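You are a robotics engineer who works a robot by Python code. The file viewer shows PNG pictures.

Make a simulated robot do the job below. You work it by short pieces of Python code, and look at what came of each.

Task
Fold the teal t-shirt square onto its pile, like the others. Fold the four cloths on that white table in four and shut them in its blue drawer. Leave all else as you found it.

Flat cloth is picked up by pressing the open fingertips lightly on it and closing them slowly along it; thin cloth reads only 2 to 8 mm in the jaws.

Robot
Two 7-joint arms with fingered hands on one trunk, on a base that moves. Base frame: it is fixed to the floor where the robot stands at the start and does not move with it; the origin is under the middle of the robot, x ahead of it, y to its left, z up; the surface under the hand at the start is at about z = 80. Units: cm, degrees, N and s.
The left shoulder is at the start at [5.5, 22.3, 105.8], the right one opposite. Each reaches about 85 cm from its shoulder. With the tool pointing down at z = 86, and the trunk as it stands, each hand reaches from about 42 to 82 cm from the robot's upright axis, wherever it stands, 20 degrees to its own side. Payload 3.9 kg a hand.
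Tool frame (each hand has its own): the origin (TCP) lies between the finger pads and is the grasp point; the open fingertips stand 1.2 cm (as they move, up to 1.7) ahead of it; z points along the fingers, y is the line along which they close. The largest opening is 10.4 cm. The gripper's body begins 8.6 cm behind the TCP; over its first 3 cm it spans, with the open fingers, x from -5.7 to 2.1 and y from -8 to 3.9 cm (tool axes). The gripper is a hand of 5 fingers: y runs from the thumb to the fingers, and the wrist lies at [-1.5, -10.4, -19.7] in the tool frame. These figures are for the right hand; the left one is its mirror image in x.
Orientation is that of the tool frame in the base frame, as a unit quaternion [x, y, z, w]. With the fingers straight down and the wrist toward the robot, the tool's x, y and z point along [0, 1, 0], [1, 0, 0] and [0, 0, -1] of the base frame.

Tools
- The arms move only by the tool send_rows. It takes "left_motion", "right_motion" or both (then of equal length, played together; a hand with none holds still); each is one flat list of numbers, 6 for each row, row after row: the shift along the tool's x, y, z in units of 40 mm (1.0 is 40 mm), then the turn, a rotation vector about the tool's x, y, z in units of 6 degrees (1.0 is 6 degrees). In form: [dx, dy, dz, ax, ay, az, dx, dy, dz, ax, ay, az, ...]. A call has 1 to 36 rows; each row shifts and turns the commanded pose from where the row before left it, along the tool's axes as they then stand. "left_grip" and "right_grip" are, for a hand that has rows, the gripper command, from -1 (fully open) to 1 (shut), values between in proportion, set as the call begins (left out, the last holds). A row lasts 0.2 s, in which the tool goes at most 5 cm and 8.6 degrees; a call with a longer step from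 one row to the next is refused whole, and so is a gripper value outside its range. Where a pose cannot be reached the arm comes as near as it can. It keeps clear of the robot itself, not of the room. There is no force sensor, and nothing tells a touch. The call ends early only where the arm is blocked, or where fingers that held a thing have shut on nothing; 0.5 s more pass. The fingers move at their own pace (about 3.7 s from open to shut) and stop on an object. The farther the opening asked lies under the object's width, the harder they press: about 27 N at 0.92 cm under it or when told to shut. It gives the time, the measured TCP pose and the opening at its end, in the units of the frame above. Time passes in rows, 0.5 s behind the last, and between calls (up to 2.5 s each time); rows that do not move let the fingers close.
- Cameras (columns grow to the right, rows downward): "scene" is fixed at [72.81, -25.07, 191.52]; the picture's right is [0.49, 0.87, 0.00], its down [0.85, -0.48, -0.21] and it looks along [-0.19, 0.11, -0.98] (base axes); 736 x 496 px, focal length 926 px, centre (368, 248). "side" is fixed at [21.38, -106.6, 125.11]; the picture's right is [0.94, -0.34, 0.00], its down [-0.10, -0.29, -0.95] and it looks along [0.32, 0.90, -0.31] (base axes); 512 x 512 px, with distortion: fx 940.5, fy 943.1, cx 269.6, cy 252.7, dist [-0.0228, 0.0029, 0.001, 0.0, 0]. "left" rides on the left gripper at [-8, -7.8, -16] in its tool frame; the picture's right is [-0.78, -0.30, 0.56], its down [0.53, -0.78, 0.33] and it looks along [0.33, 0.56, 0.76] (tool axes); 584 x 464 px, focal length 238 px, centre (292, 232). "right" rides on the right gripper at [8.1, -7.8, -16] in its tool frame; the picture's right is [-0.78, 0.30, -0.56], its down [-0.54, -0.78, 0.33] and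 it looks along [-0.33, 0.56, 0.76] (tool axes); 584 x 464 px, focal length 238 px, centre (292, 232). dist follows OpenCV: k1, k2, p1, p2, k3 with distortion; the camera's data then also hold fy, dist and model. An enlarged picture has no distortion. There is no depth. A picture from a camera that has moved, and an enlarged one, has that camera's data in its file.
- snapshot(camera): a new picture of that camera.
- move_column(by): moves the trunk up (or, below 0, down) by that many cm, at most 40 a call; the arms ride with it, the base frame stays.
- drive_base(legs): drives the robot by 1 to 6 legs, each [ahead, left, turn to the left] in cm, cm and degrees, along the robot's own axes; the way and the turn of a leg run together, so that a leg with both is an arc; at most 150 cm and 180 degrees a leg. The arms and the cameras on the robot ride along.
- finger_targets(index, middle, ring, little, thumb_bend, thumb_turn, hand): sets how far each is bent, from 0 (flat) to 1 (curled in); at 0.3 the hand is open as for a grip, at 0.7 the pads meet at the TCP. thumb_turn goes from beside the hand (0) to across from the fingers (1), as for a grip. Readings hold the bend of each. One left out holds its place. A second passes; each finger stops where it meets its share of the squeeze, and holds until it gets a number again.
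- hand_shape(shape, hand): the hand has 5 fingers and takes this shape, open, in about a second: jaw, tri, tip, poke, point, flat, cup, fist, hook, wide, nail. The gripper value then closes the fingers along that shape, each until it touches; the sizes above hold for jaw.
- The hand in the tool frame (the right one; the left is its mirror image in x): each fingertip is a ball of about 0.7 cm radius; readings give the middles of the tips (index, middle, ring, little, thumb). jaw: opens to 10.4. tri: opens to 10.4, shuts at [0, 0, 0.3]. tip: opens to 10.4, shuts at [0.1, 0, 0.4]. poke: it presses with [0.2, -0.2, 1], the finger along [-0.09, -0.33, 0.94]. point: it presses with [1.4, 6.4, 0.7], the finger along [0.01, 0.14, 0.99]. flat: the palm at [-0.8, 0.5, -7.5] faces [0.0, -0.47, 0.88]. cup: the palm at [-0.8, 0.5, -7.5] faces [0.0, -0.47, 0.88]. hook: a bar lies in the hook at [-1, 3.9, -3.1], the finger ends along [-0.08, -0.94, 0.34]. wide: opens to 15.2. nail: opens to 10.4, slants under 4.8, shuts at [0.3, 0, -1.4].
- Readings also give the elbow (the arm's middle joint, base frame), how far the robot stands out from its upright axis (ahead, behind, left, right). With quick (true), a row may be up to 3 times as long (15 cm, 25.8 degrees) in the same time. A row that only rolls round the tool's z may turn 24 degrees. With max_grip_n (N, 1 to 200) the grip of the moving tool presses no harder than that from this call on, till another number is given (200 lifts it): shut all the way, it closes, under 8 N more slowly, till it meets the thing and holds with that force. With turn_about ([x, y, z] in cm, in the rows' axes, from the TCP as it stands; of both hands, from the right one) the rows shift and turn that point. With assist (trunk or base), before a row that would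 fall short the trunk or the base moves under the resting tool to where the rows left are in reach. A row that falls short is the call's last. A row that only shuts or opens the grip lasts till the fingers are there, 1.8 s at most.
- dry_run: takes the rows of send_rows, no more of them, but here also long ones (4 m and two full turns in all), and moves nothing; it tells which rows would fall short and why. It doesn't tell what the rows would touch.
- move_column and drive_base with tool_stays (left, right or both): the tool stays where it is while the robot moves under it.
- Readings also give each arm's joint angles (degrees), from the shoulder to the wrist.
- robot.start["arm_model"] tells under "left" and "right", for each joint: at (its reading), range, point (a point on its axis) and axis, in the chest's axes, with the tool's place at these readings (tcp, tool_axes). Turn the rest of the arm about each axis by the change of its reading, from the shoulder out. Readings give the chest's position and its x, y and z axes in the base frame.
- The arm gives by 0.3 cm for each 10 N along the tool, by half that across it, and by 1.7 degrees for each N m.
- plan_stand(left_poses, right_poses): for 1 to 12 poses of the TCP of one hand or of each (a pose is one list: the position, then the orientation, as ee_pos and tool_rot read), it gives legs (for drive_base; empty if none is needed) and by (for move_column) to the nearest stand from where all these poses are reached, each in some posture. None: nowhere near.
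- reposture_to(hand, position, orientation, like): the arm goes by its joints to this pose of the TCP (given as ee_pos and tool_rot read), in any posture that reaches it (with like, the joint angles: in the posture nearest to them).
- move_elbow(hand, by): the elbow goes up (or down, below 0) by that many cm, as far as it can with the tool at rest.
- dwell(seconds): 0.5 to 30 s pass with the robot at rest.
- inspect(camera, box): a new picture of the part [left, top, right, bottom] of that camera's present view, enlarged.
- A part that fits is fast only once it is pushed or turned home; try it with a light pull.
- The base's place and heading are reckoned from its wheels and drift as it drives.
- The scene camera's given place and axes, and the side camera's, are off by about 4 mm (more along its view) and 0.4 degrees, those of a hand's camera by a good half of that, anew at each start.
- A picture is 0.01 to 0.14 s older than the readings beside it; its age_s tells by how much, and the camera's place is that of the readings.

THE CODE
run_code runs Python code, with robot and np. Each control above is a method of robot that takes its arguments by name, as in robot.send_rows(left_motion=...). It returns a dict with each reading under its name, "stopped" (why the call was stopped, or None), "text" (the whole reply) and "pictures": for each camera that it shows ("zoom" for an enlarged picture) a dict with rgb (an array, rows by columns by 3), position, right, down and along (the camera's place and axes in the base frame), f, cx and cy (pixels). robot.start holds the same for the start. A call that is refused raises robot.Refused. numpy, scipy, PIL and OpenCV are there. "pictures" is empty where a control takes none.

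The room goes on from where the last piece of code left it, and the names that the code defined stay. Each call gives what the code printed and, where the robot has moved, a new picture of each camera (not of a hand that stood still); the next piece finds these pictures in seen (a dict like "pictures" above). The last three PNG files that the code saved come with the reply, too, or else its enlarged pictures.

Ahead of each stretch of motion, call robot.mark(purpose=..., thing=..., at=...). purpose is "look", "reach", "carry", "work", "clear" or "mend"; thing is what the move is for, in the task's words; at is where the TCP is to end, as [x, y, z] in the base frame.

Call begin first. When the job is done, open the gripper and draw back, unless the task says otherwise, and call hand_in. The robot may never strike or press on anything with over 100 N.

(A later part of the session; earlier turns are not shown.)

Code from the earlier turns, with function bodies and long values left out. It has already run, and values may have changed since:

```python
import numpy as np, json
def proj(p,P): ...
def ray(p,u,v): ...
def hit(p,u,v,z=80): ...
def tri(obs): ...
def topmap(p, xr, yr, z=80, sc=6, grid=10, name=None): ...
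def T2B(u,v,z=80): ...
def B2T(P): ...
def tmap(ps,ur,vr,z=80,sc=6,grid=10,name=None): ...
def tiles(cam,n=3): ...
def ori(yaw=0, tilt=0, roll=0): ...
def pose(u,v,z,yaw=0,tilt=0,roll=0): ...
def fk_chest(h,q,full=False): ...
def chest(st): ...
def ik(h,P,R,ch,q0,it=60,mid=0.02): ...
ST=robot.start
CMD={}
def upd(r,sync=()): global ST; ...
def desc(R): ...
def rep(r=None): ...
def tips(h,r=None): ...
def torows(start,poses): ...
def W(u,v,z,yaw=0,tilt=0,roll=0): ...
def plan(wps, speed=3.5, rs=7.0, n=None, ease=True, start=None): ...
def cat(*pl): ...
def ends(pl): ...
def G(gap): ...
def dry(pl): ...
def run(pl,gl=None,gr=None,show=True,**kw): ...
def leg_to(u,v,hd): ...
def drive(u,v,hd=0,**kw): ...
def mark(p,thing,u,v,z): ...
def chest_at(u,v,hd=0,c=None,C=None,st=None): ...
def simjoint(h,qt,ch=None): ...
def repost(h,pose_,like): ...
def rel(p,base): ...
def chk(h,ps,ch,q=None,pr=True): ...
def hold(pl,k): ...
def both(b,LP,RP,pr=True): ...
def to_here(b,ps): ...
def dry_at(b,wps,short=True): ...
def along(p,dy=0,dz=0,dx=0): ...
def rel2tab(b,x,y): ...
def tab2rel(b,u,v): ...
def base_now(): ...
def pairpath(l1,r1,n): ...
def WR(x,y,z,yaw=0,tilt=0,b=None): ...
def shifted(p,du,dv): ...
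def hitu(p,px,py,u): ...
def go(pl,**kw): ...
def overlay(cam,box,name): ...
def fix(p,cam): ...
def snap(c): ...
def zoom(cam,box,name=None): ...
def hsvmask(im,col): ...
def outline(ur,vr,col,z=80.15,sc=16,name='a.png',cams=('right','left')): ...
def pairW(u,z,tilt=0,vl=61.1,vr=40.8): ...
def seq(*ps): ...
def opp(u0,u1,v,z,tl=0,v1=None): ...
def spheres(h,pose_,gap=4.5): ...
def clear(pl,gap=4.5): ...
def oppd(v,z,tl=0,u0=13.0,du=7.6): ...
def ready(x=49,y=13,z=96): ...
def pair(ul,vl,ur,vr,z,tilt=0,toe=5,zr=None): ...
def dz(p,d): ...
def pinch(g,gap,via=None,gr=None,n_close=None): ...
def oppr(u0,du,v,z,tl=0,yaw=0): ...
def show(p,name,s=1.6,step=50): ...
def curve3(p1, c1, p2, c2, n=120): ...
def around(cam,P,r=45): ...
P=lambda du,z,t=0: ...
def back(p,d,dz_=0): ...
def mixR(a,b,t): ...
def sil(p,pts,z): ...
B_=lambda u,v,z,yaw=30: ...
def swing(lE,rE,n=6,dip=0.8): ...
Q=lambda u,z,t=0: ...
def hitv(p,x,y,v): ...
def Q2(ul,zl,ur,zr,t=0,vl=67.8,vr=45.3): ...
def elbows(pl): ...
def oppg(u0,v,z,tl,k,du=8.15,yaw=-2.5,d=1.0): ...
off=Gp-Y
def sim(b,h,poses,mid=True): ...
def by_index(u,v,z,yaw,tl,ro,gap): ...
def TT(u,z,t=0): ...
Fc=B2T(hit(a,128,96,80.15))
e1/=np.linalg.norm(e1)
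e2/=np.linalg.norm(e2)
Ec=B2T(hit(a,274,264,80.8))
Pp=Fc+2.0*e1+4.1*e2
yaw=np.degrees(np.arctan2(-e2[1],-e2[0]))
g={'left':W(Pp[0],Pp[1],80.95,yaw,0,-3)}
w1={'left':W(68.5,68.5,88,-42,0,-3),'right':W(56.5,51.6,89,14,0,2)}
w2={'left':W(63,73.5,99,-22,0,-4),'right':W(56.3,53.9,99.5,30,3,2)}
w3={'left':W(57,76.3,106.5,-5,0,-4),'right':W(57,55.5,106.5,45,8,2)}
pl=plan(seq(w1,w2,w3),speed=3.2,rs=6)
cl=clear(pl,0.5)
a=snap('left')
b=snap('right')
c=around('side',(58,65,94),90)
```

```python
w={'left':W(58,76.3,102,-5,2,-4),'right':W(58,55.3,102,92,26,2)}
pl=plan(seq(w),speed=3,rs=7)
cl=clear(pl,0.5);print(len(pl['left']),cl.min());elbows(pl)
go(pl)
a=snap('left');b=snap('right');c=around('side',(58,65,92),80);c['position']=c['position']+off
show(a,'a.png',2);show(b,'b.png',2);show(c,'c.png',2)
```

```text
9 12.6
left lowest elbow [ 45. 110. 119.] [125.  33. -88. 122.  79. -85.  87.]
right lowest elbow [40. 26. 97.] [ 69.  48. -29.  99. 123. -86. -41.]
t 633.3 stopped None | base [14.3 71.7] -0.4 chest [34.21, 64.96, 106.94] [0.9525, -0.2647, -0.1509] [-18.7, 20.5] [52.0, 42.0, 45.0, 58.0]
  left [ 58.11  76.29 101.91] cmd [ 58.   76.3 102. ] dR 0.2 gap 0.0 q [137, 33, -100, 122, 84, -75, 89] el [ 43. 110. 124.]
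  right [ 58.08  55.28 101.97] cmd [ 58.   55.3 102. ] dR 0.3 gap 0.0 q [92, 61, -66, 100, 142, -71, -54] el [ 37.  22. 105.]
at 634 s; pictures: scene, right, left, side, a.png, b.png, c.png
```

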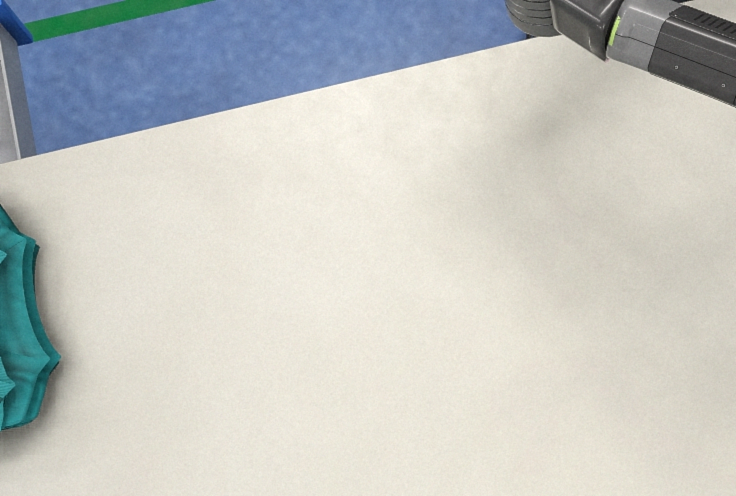

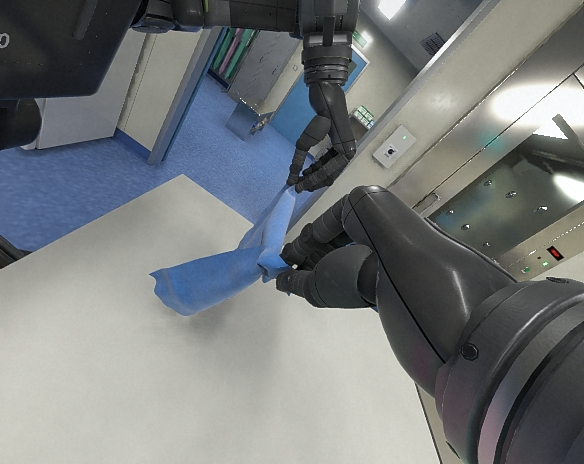

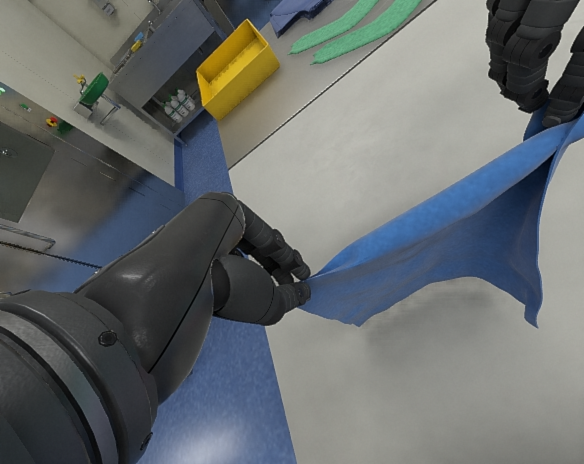

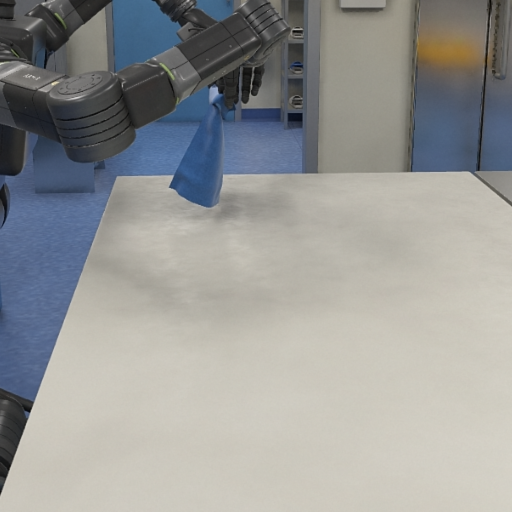

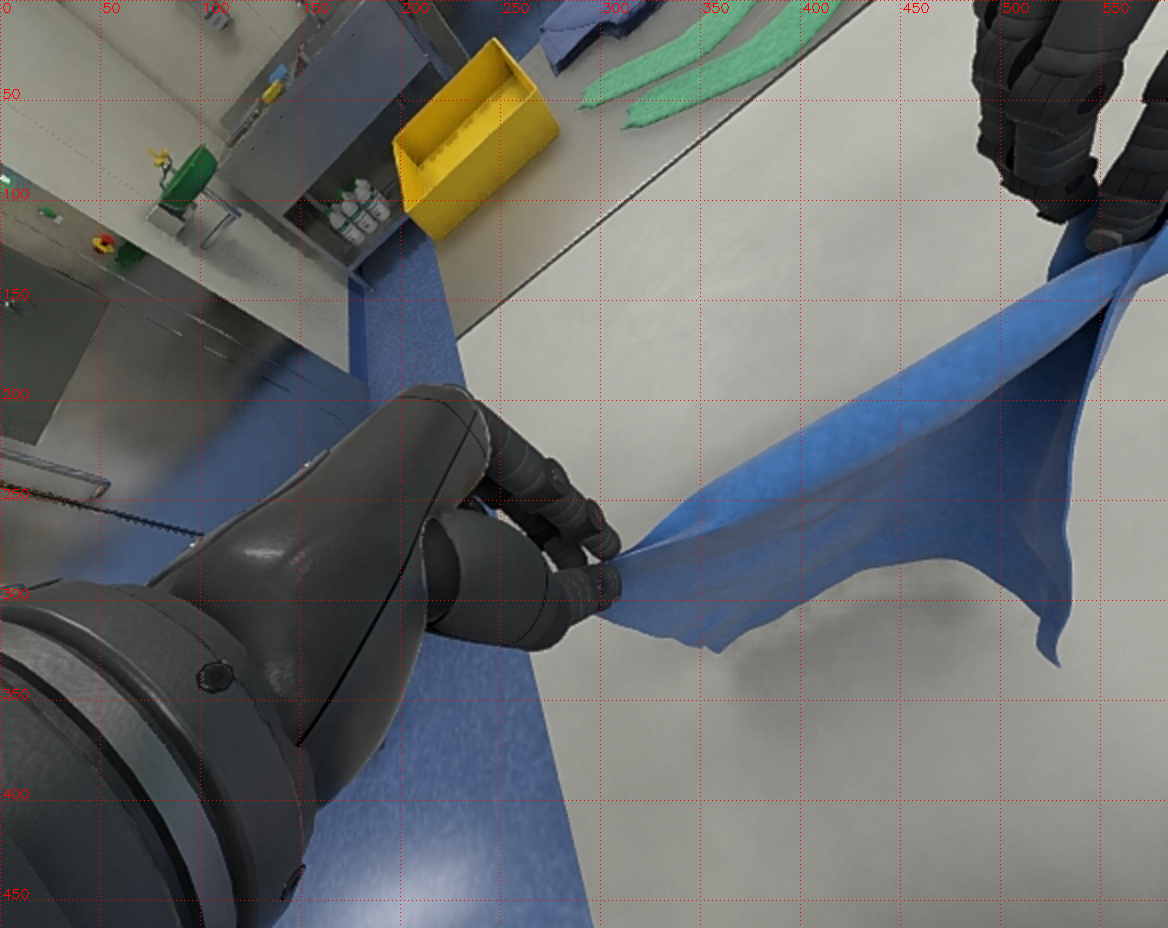

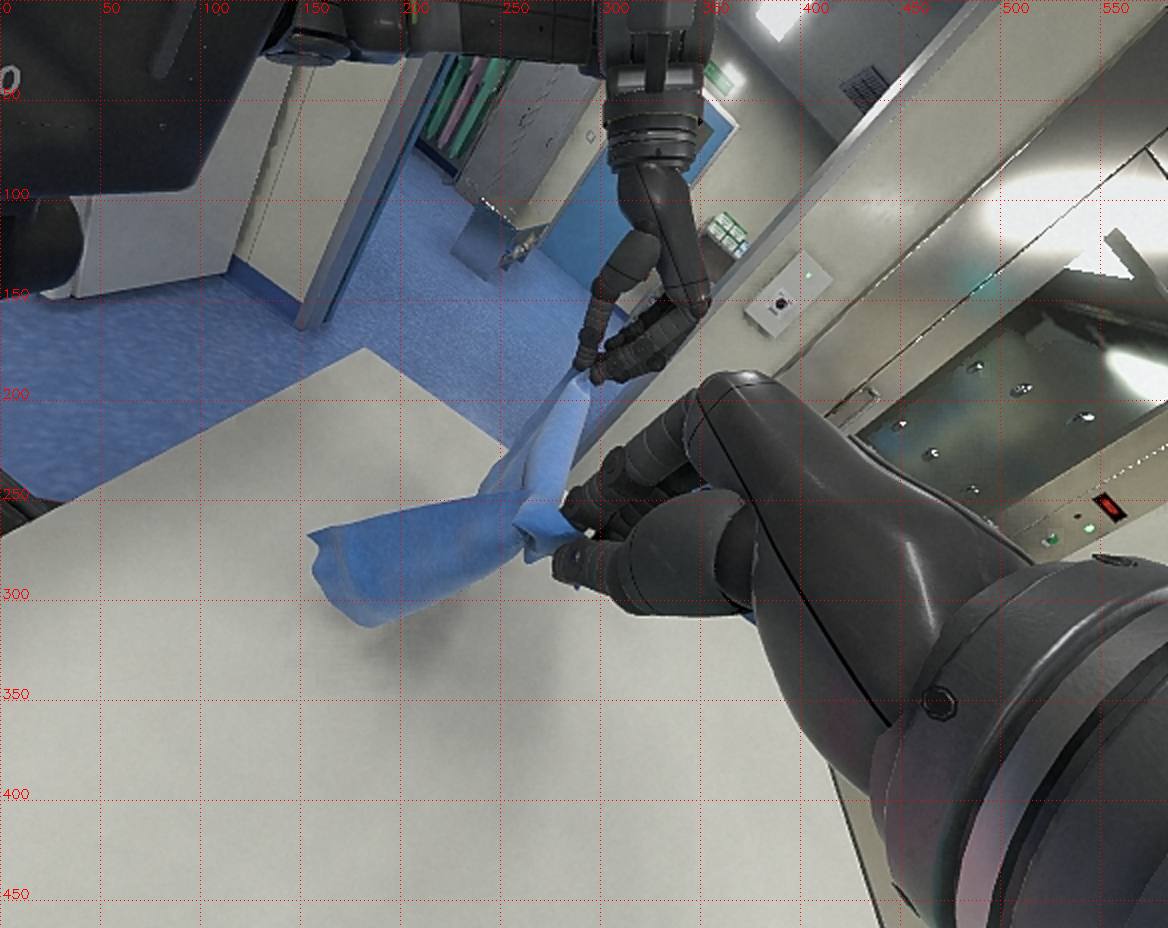

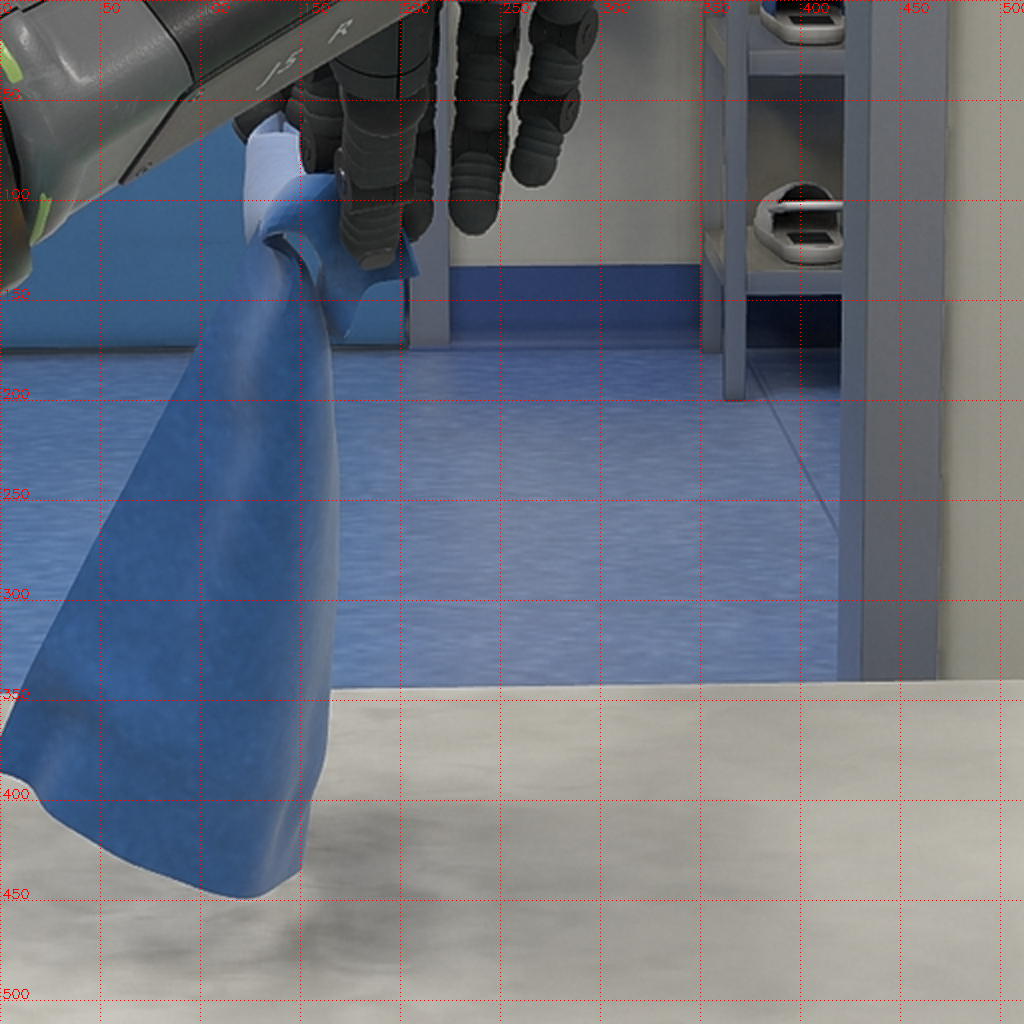

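```python
def LL(u,dv,z,t=0,dzr=0,ry=90,rt=26): return {'left':W(u,76.3+dv,z,-5,t,-4),'right':W(u,55.3+dv,z+dzr,ry,rt,2)}
pl=plan(seq(LL(60,-1.5,100.2,3,-1),LL(64.5,-5,96.5,6,-1.5),LL(70.5,-6.5,91.5,8,-1,80,26)),speed=2.8,rs=6)
print(len(pl['left']),clear(pl,0.5).min());elbows(pl)
mark('work','blue cloth',79,73,81.2)
go(pl)
a=snap('left');b=snap('right');c=around('side',(62,60,87),80);c['position']=c['position']+off
show(a,'a.png',2);show(b,'b.png',2);show(c,'c.png',2)
```

```text
8 16.1
left lowest elbow [ 51. 103. 108.] [101.  20. -88. 101.  50. -79.  81.]
right lowest elbow [41. 28. 94.] [ 64.  43. -31.  72. 113. -85. -62.]
t 635.9 stopped None | base [14.3 71.7] -0.4 chest [34.32, 64.87, 106.89] [0.9522, -0.2645, -0.1526] [-18.7, 20.5] [62.0, 42.0, 37.0, 55.0]
  left [70.62 69.75 91.38] cmd [70.5 69.8 91.5] dR 0.5 gap 0.0 q [121, 18, -111, 102, 61, -63, 92] el [ 50. 102. 118.]
  right [70.56 48.85 90.47] cmd [70.5 48.8 90.5] dR 0.4 gap 0.0 q [83, 54, -70, 73, 138, -71, -72] el [ 40.  24. 102.]
at 636 s; pictures: scene, right, left, side, a.png, b.png, c.png
```

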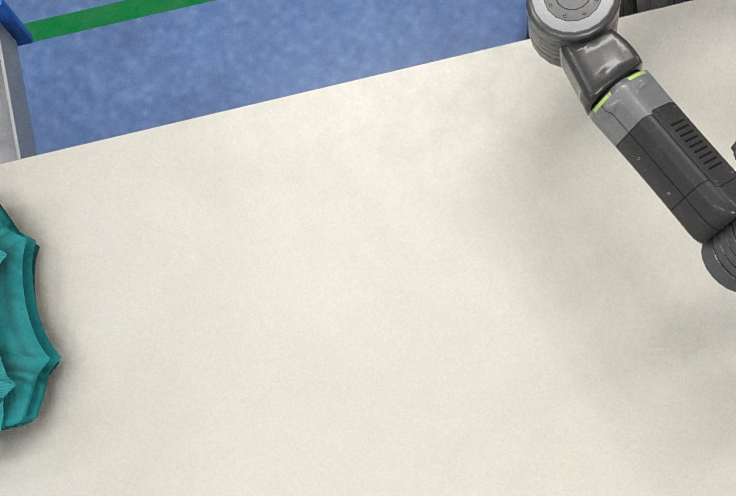

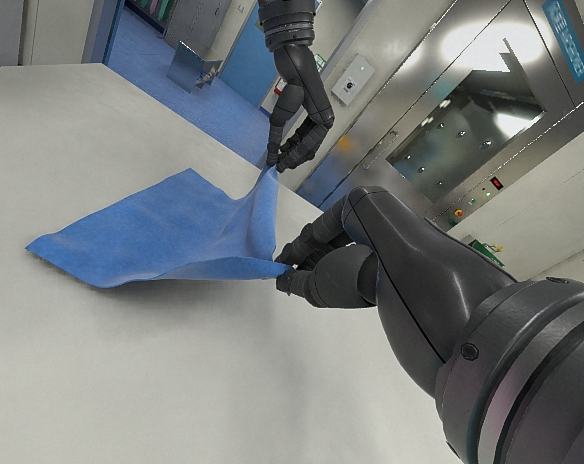

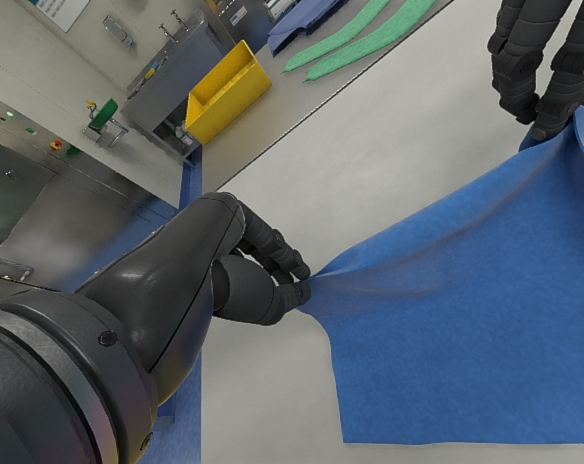

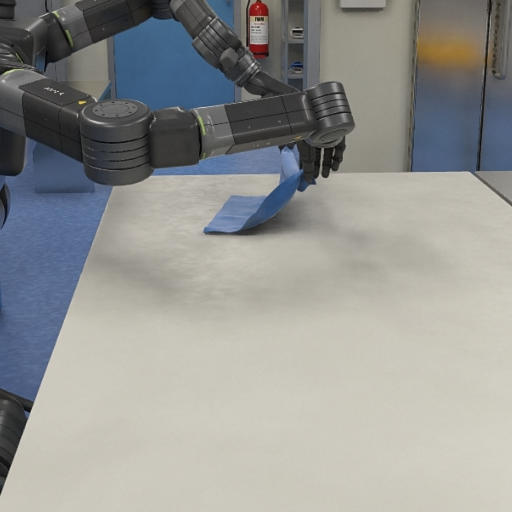

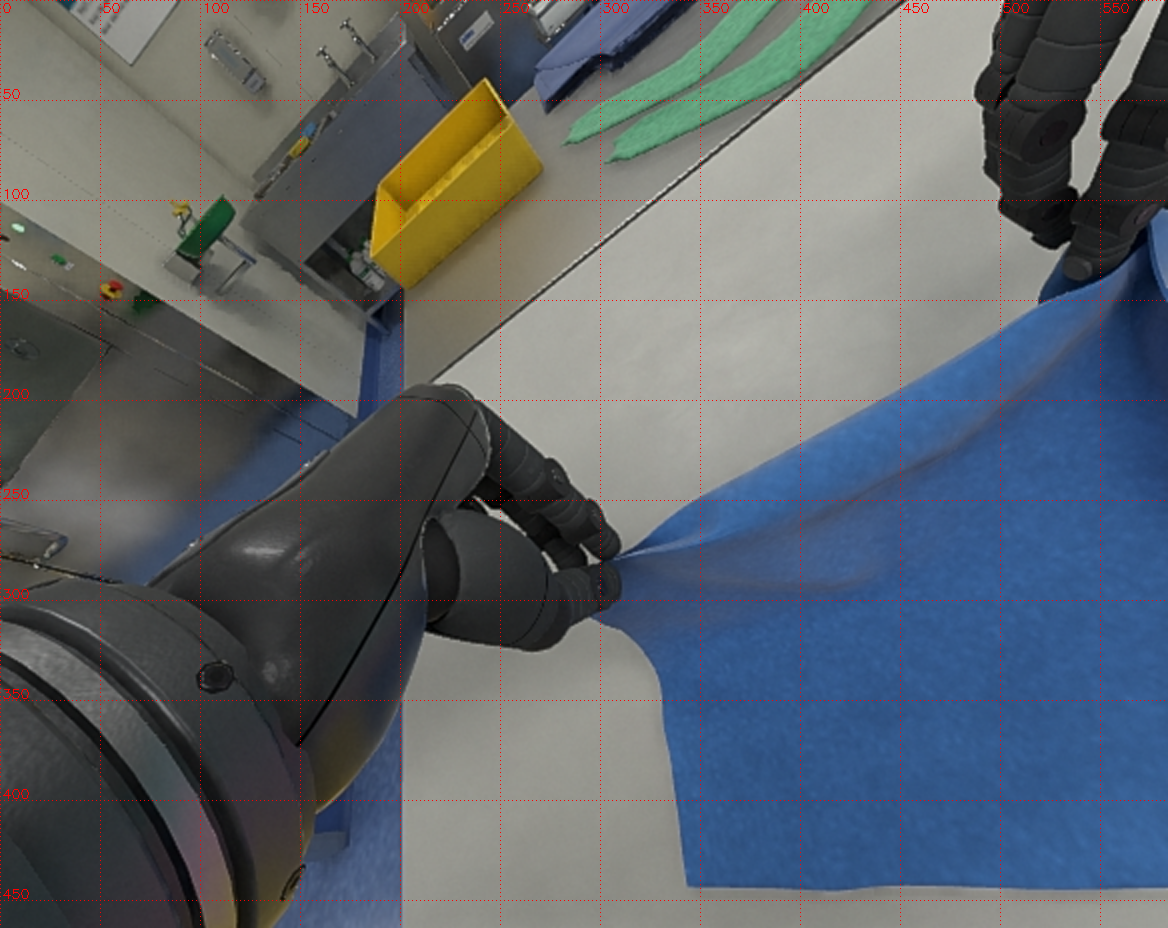

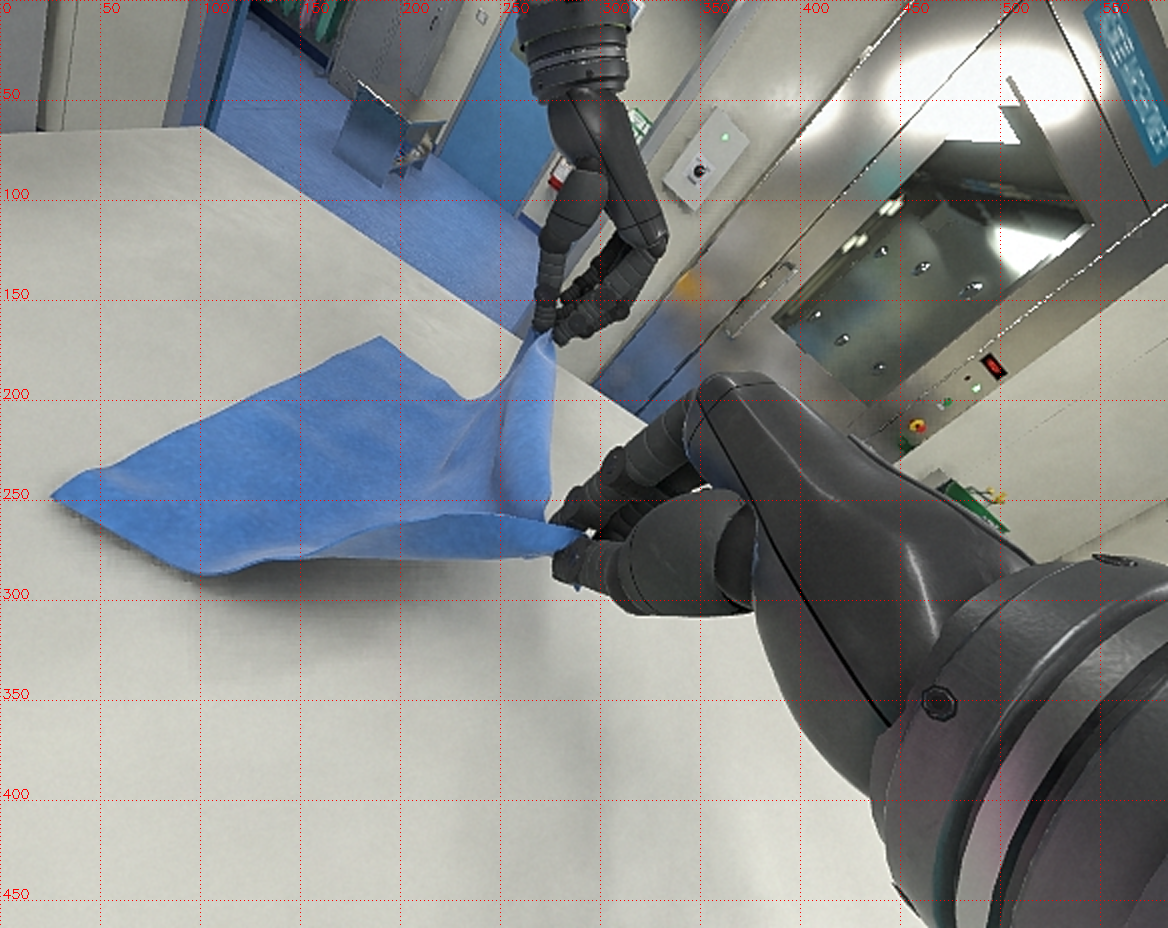

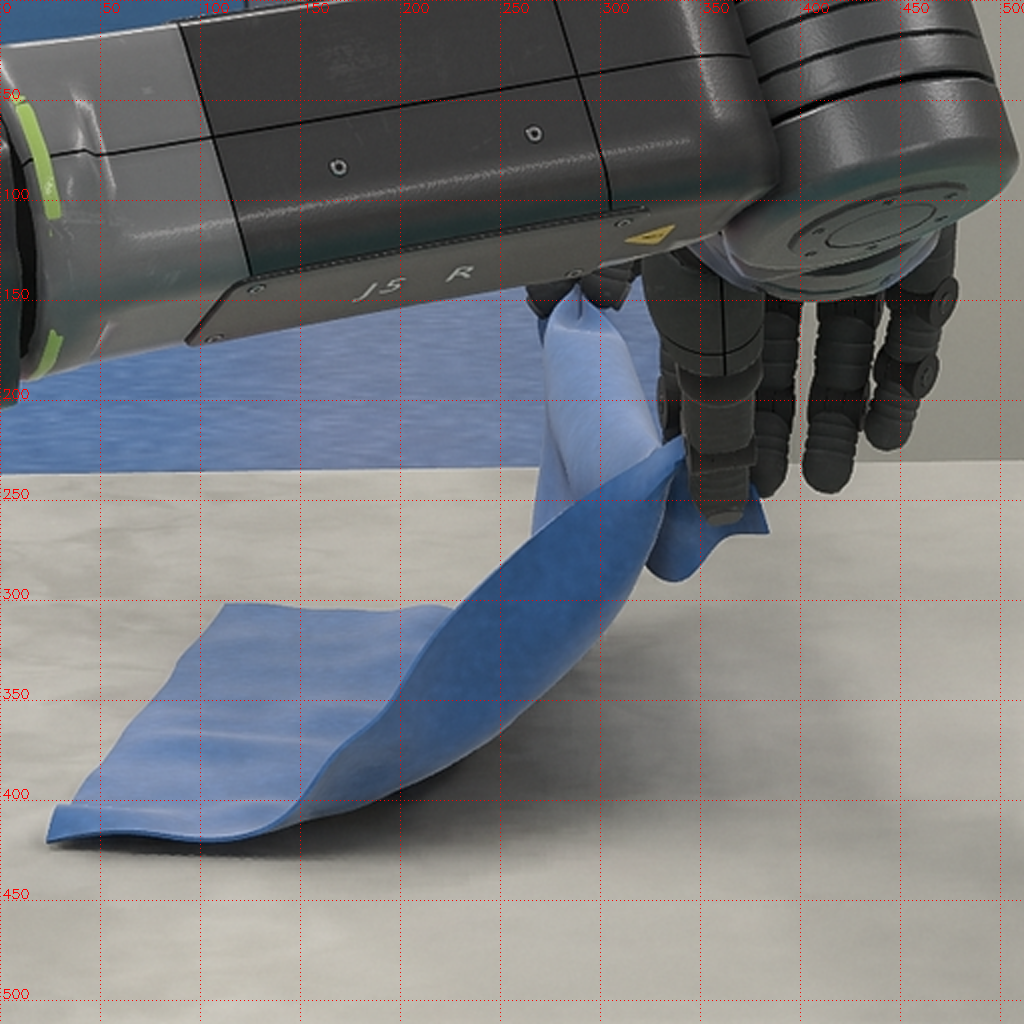

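```python
s1={'left':W(75.5,71,87.5,-5,18,-4),'right':W(77,50.2,87,74,24,2)}
s2={'left':W(77.2,71.8,84.5,-5,16,-4),'right':W(79.3,51,84.8,70,22,2)}
s3={'left':W(76.3,72,82.5,-5,8,-3),'right':W(78.8,51,83.2,68,20,2)}
s4={'left':W(75.8,72,81.2,-5,1,-3),'right':W(78.4,51,82.5,68,18,2)}
pl=plan(seq(s1,s2,s3,s4),speed=2.4,rs=6);elbows(pl)
go(pl,show=False)
o1={'left':W(78.2,72.2,81.15,-5,0,-3),'right':W(80.2,48.4,82.3,68,14,2)}
mark('clear','blue cloth',70,72,90)
run(plan(seq(o1),n=6,ease=False),gl=4.5,gr=2.5,show=False)
u1={'left':W(78.5,72.3,85,-5,0,-3),'right':W(81,47.8,86,62,10,2)}
u2={'left':W(70,71.5,90,-5,0,-3),'right':W(70.5,50,90,8,0,3)}
pl=plan(seq(u1,u2),speed=3.5,rs=7.5);print(clear(pl,4.5).min())
go(pl,gl=4.5,gr=4.5)
su,sv=outline((48,88),(40,82),'blue',sc=20)
c=around('side',(68,60,82),80);show(c,'c.png',2)
```

```text
left lowest elbow [ 50. 103.  97.] [ 85.  18. -81.  85.  44. -73.  65.]
right lowest elbow [45. 33. 93.] [ 67.  32. -36.  58.  96. -75. -61.]
2.7
t 643.1 stopped None | base [14.3 71.7] -0.4 chest [34.36, 64.89, 106.73] [0.952, -0.2645, -0.1544] [-18.7, 20.5] [63.0, 42.0, 38.0, 55.0]
  left [70.1  71.49 89.91] cmd [70.  71.5 90. ] dR 0.2 gap 4.5 q [122, 18, -113, 99, 72, -61, 85] el [ 49. 102. 118.]
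  right [70.61 49.95 89.94] cmd [70.5 50.  90. ] dR 0.5 gap 4.52 q [114, 54, -104, 107, 72, -58, 52] el [ 40.  24. 111.]
at 643 s; pictures: scene, right, left, side, a.png, c.png
```

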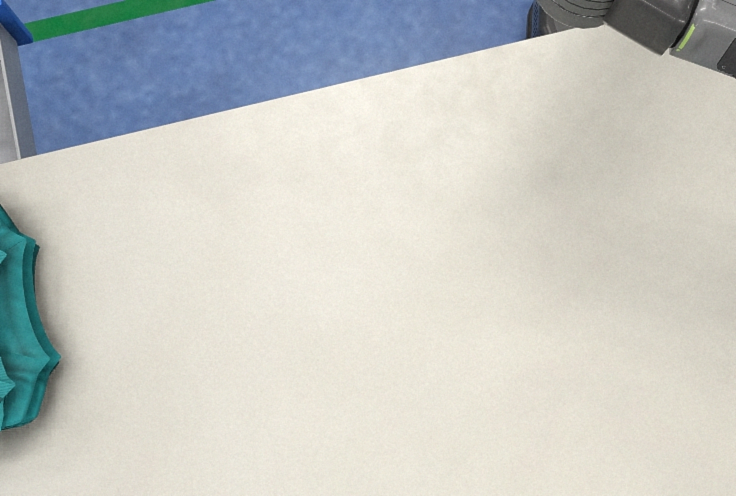

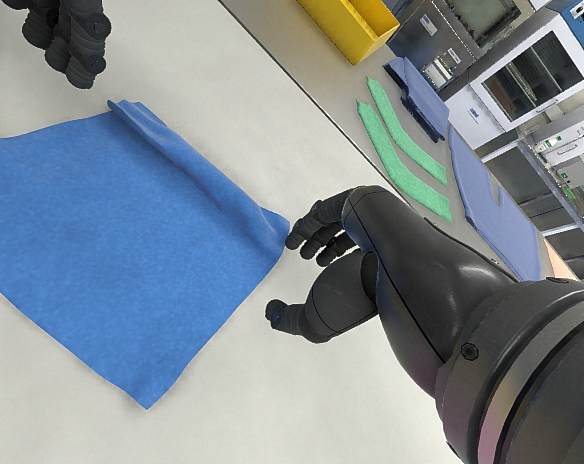

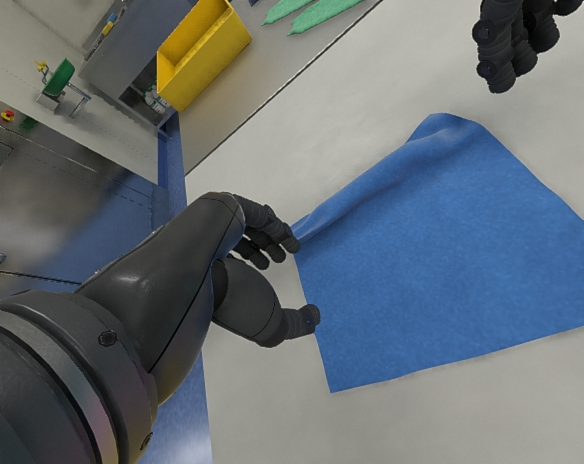

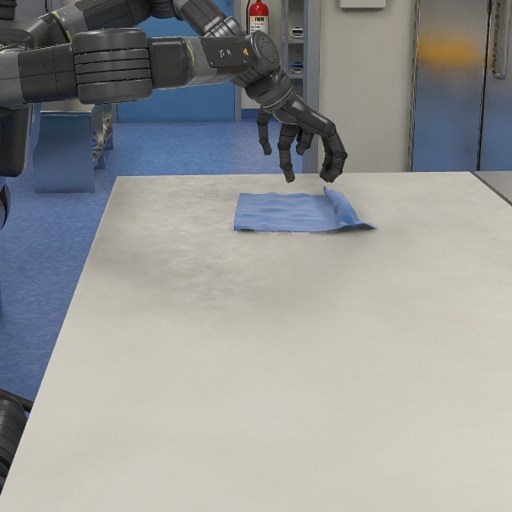

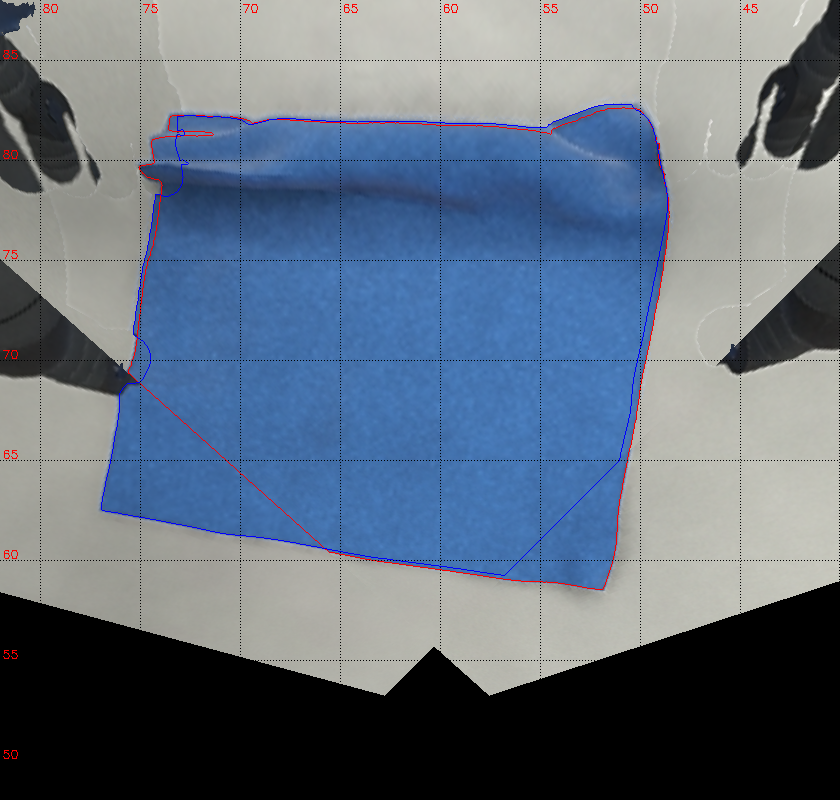

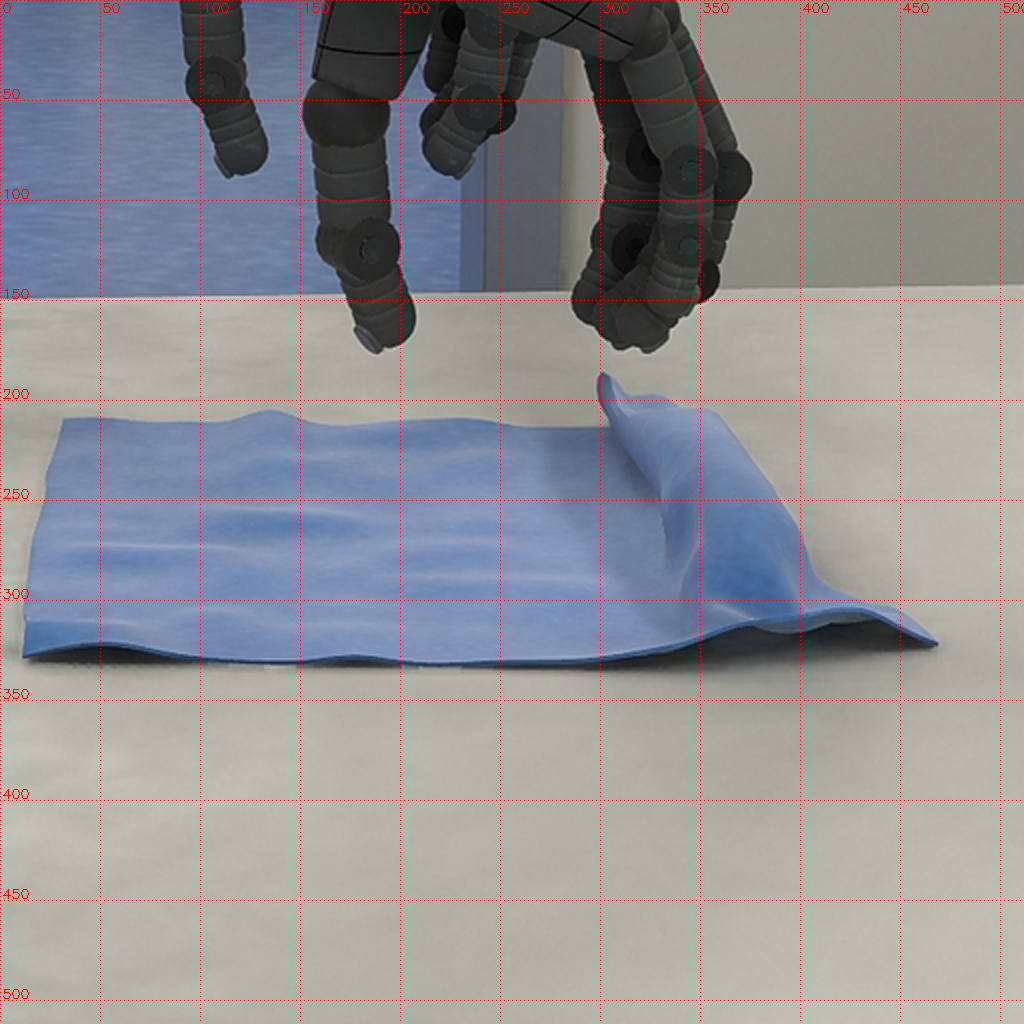

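```python
a=around('left',(79,70,81),40);b=around('right',(79,70,81),40);c=around('side',(79,70,81),22);c['position']=c['position']+off
show(a,'a.png',2);show(b,'b.png',2);show(c,'c.png',2)
```

```text
at 643 s; pictures: a.png, b.png, c.png
```

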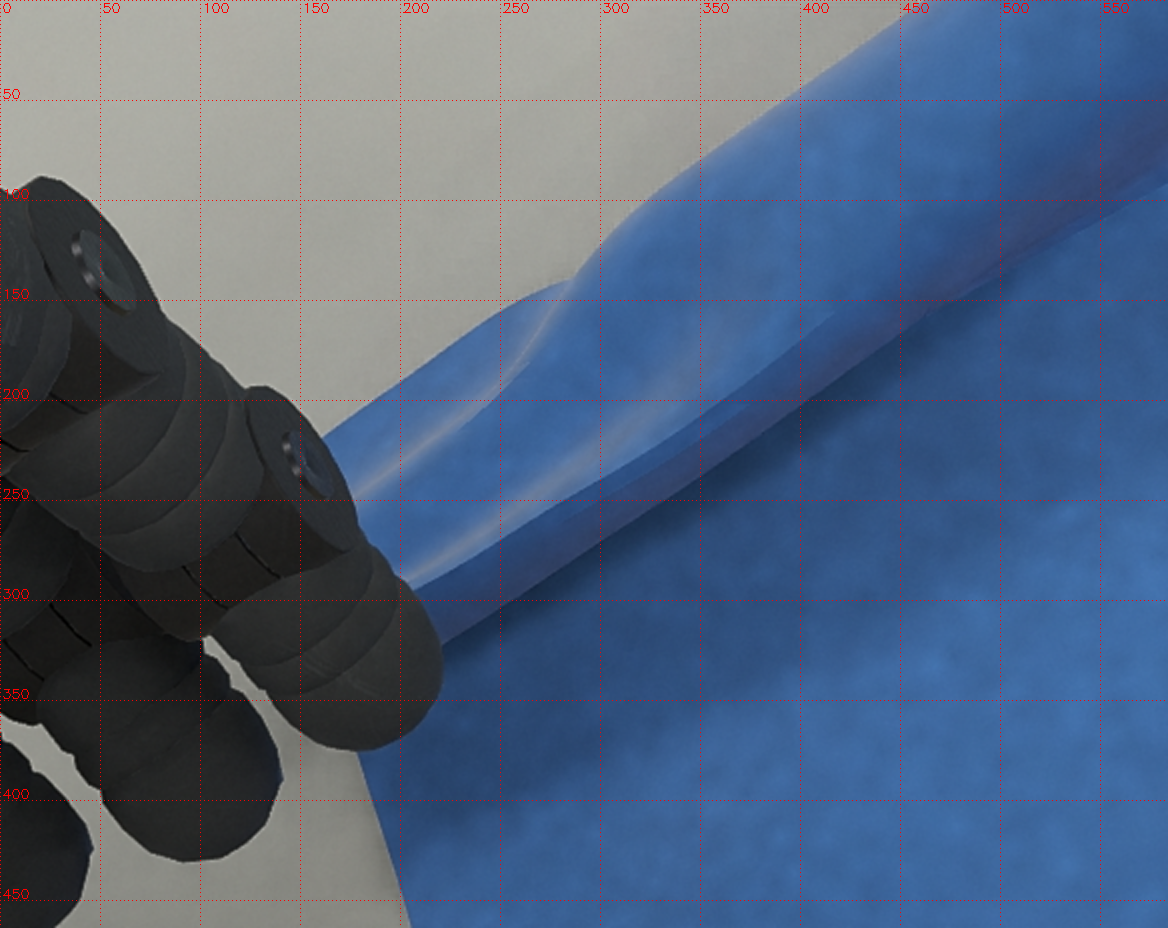

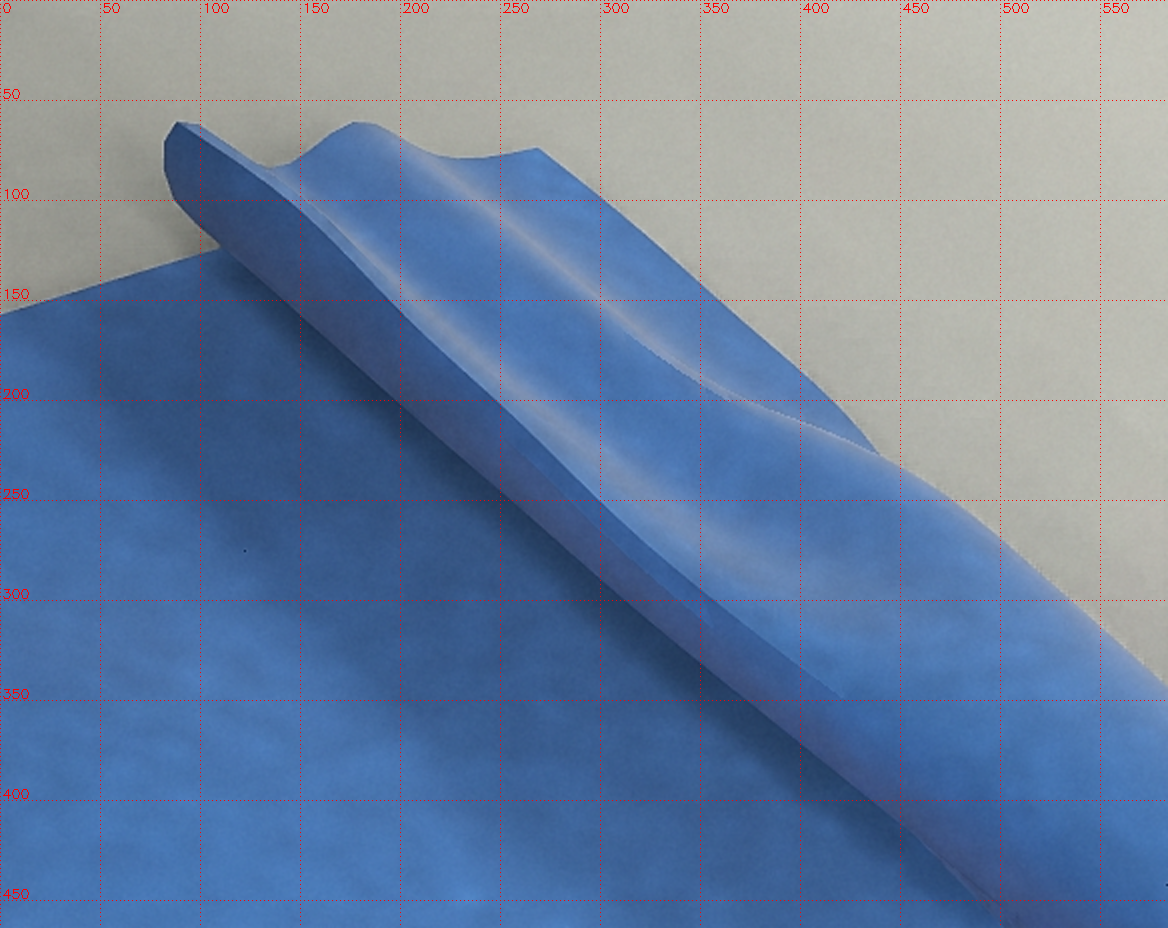

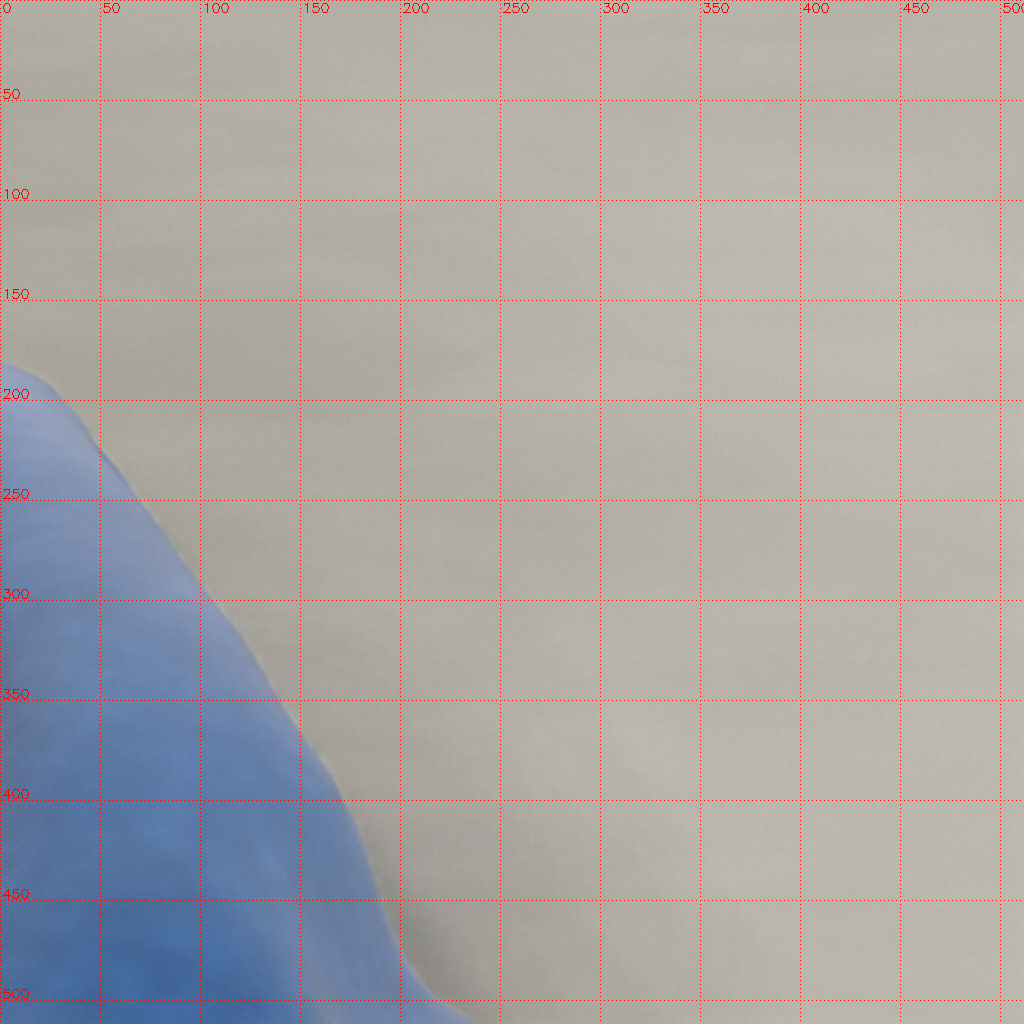

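```python
g={'left':W(78.3,71.8,80.95,-8,0,-3)}
pl=plan(seq({'left':W(77.5,71.8,86.5,-8,0,-3)},dz(g,2.5)),speed=3.5,rs=7);pl=cat(pl,plan(seq(g),n=2,ease=False,start=ends(pl)))
print(clear(pl,4.5).min())
mark('work','blue cloth',81.2,71.4,81)
go(pl,gl=4.4,show=False);print(tips('left'))
run(plan({'left':[W(81.2,71.4,80.95,-8,0,-3)]},n=9,ease=False),gl=10.2,show=False);print(tips('left'),ST['left_finger_gap'])
pl=plan({'left':[W(81,71.4,84,-8,0,-3),W(75,72.5,89,-9,0,-3)]},speed=3.2)
go(pl,gl=10.2)
su,sv=outline((52,92),(40,82),'blue',sc=20)
c=around('side',(66,60,82),90);show(c,'c.png',2)
```

```text
3.1
[[81.21 70.61 80.92]
 [81.5  72.36 80.93]
 [81.75 73.96 81.06]
 [82.21 75.55 82.18]
 [75.51 72.17 80.98]]
[[86.97 69.87 81.02]
 [87.14 71.6  80.81]
 [87.56 73.08 81.13]
 [87.58 74.89 82.91]
 [75.6  72.02 80.92]] 9.5
t 649.1 stopped None | base [14.3 71.7] -0.4 chest [34.38, 64.88, 106.74] [0.9519, -0.2645, -0.1546] [-18.7, 20.5] [68.0, 42.0, 38.0, 55.0]
  left [75.16 72.47 89.01] cmd [75.  72.5 89. ] dR 0.2 gap 9.61 q [119, 18, -114, 88, 75, -54, 71] el [ 50. 102. 116.]
  right [70.63 49.97 89.96] cmd [70.5 50.  90. ] dR 0.3 gap 4.52 q [114, 54, -104, 107, 72, -58, 52] el [ 40.  24. 111.]
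at 649 s; pictures: scene, left, side, a.png, c.png
```

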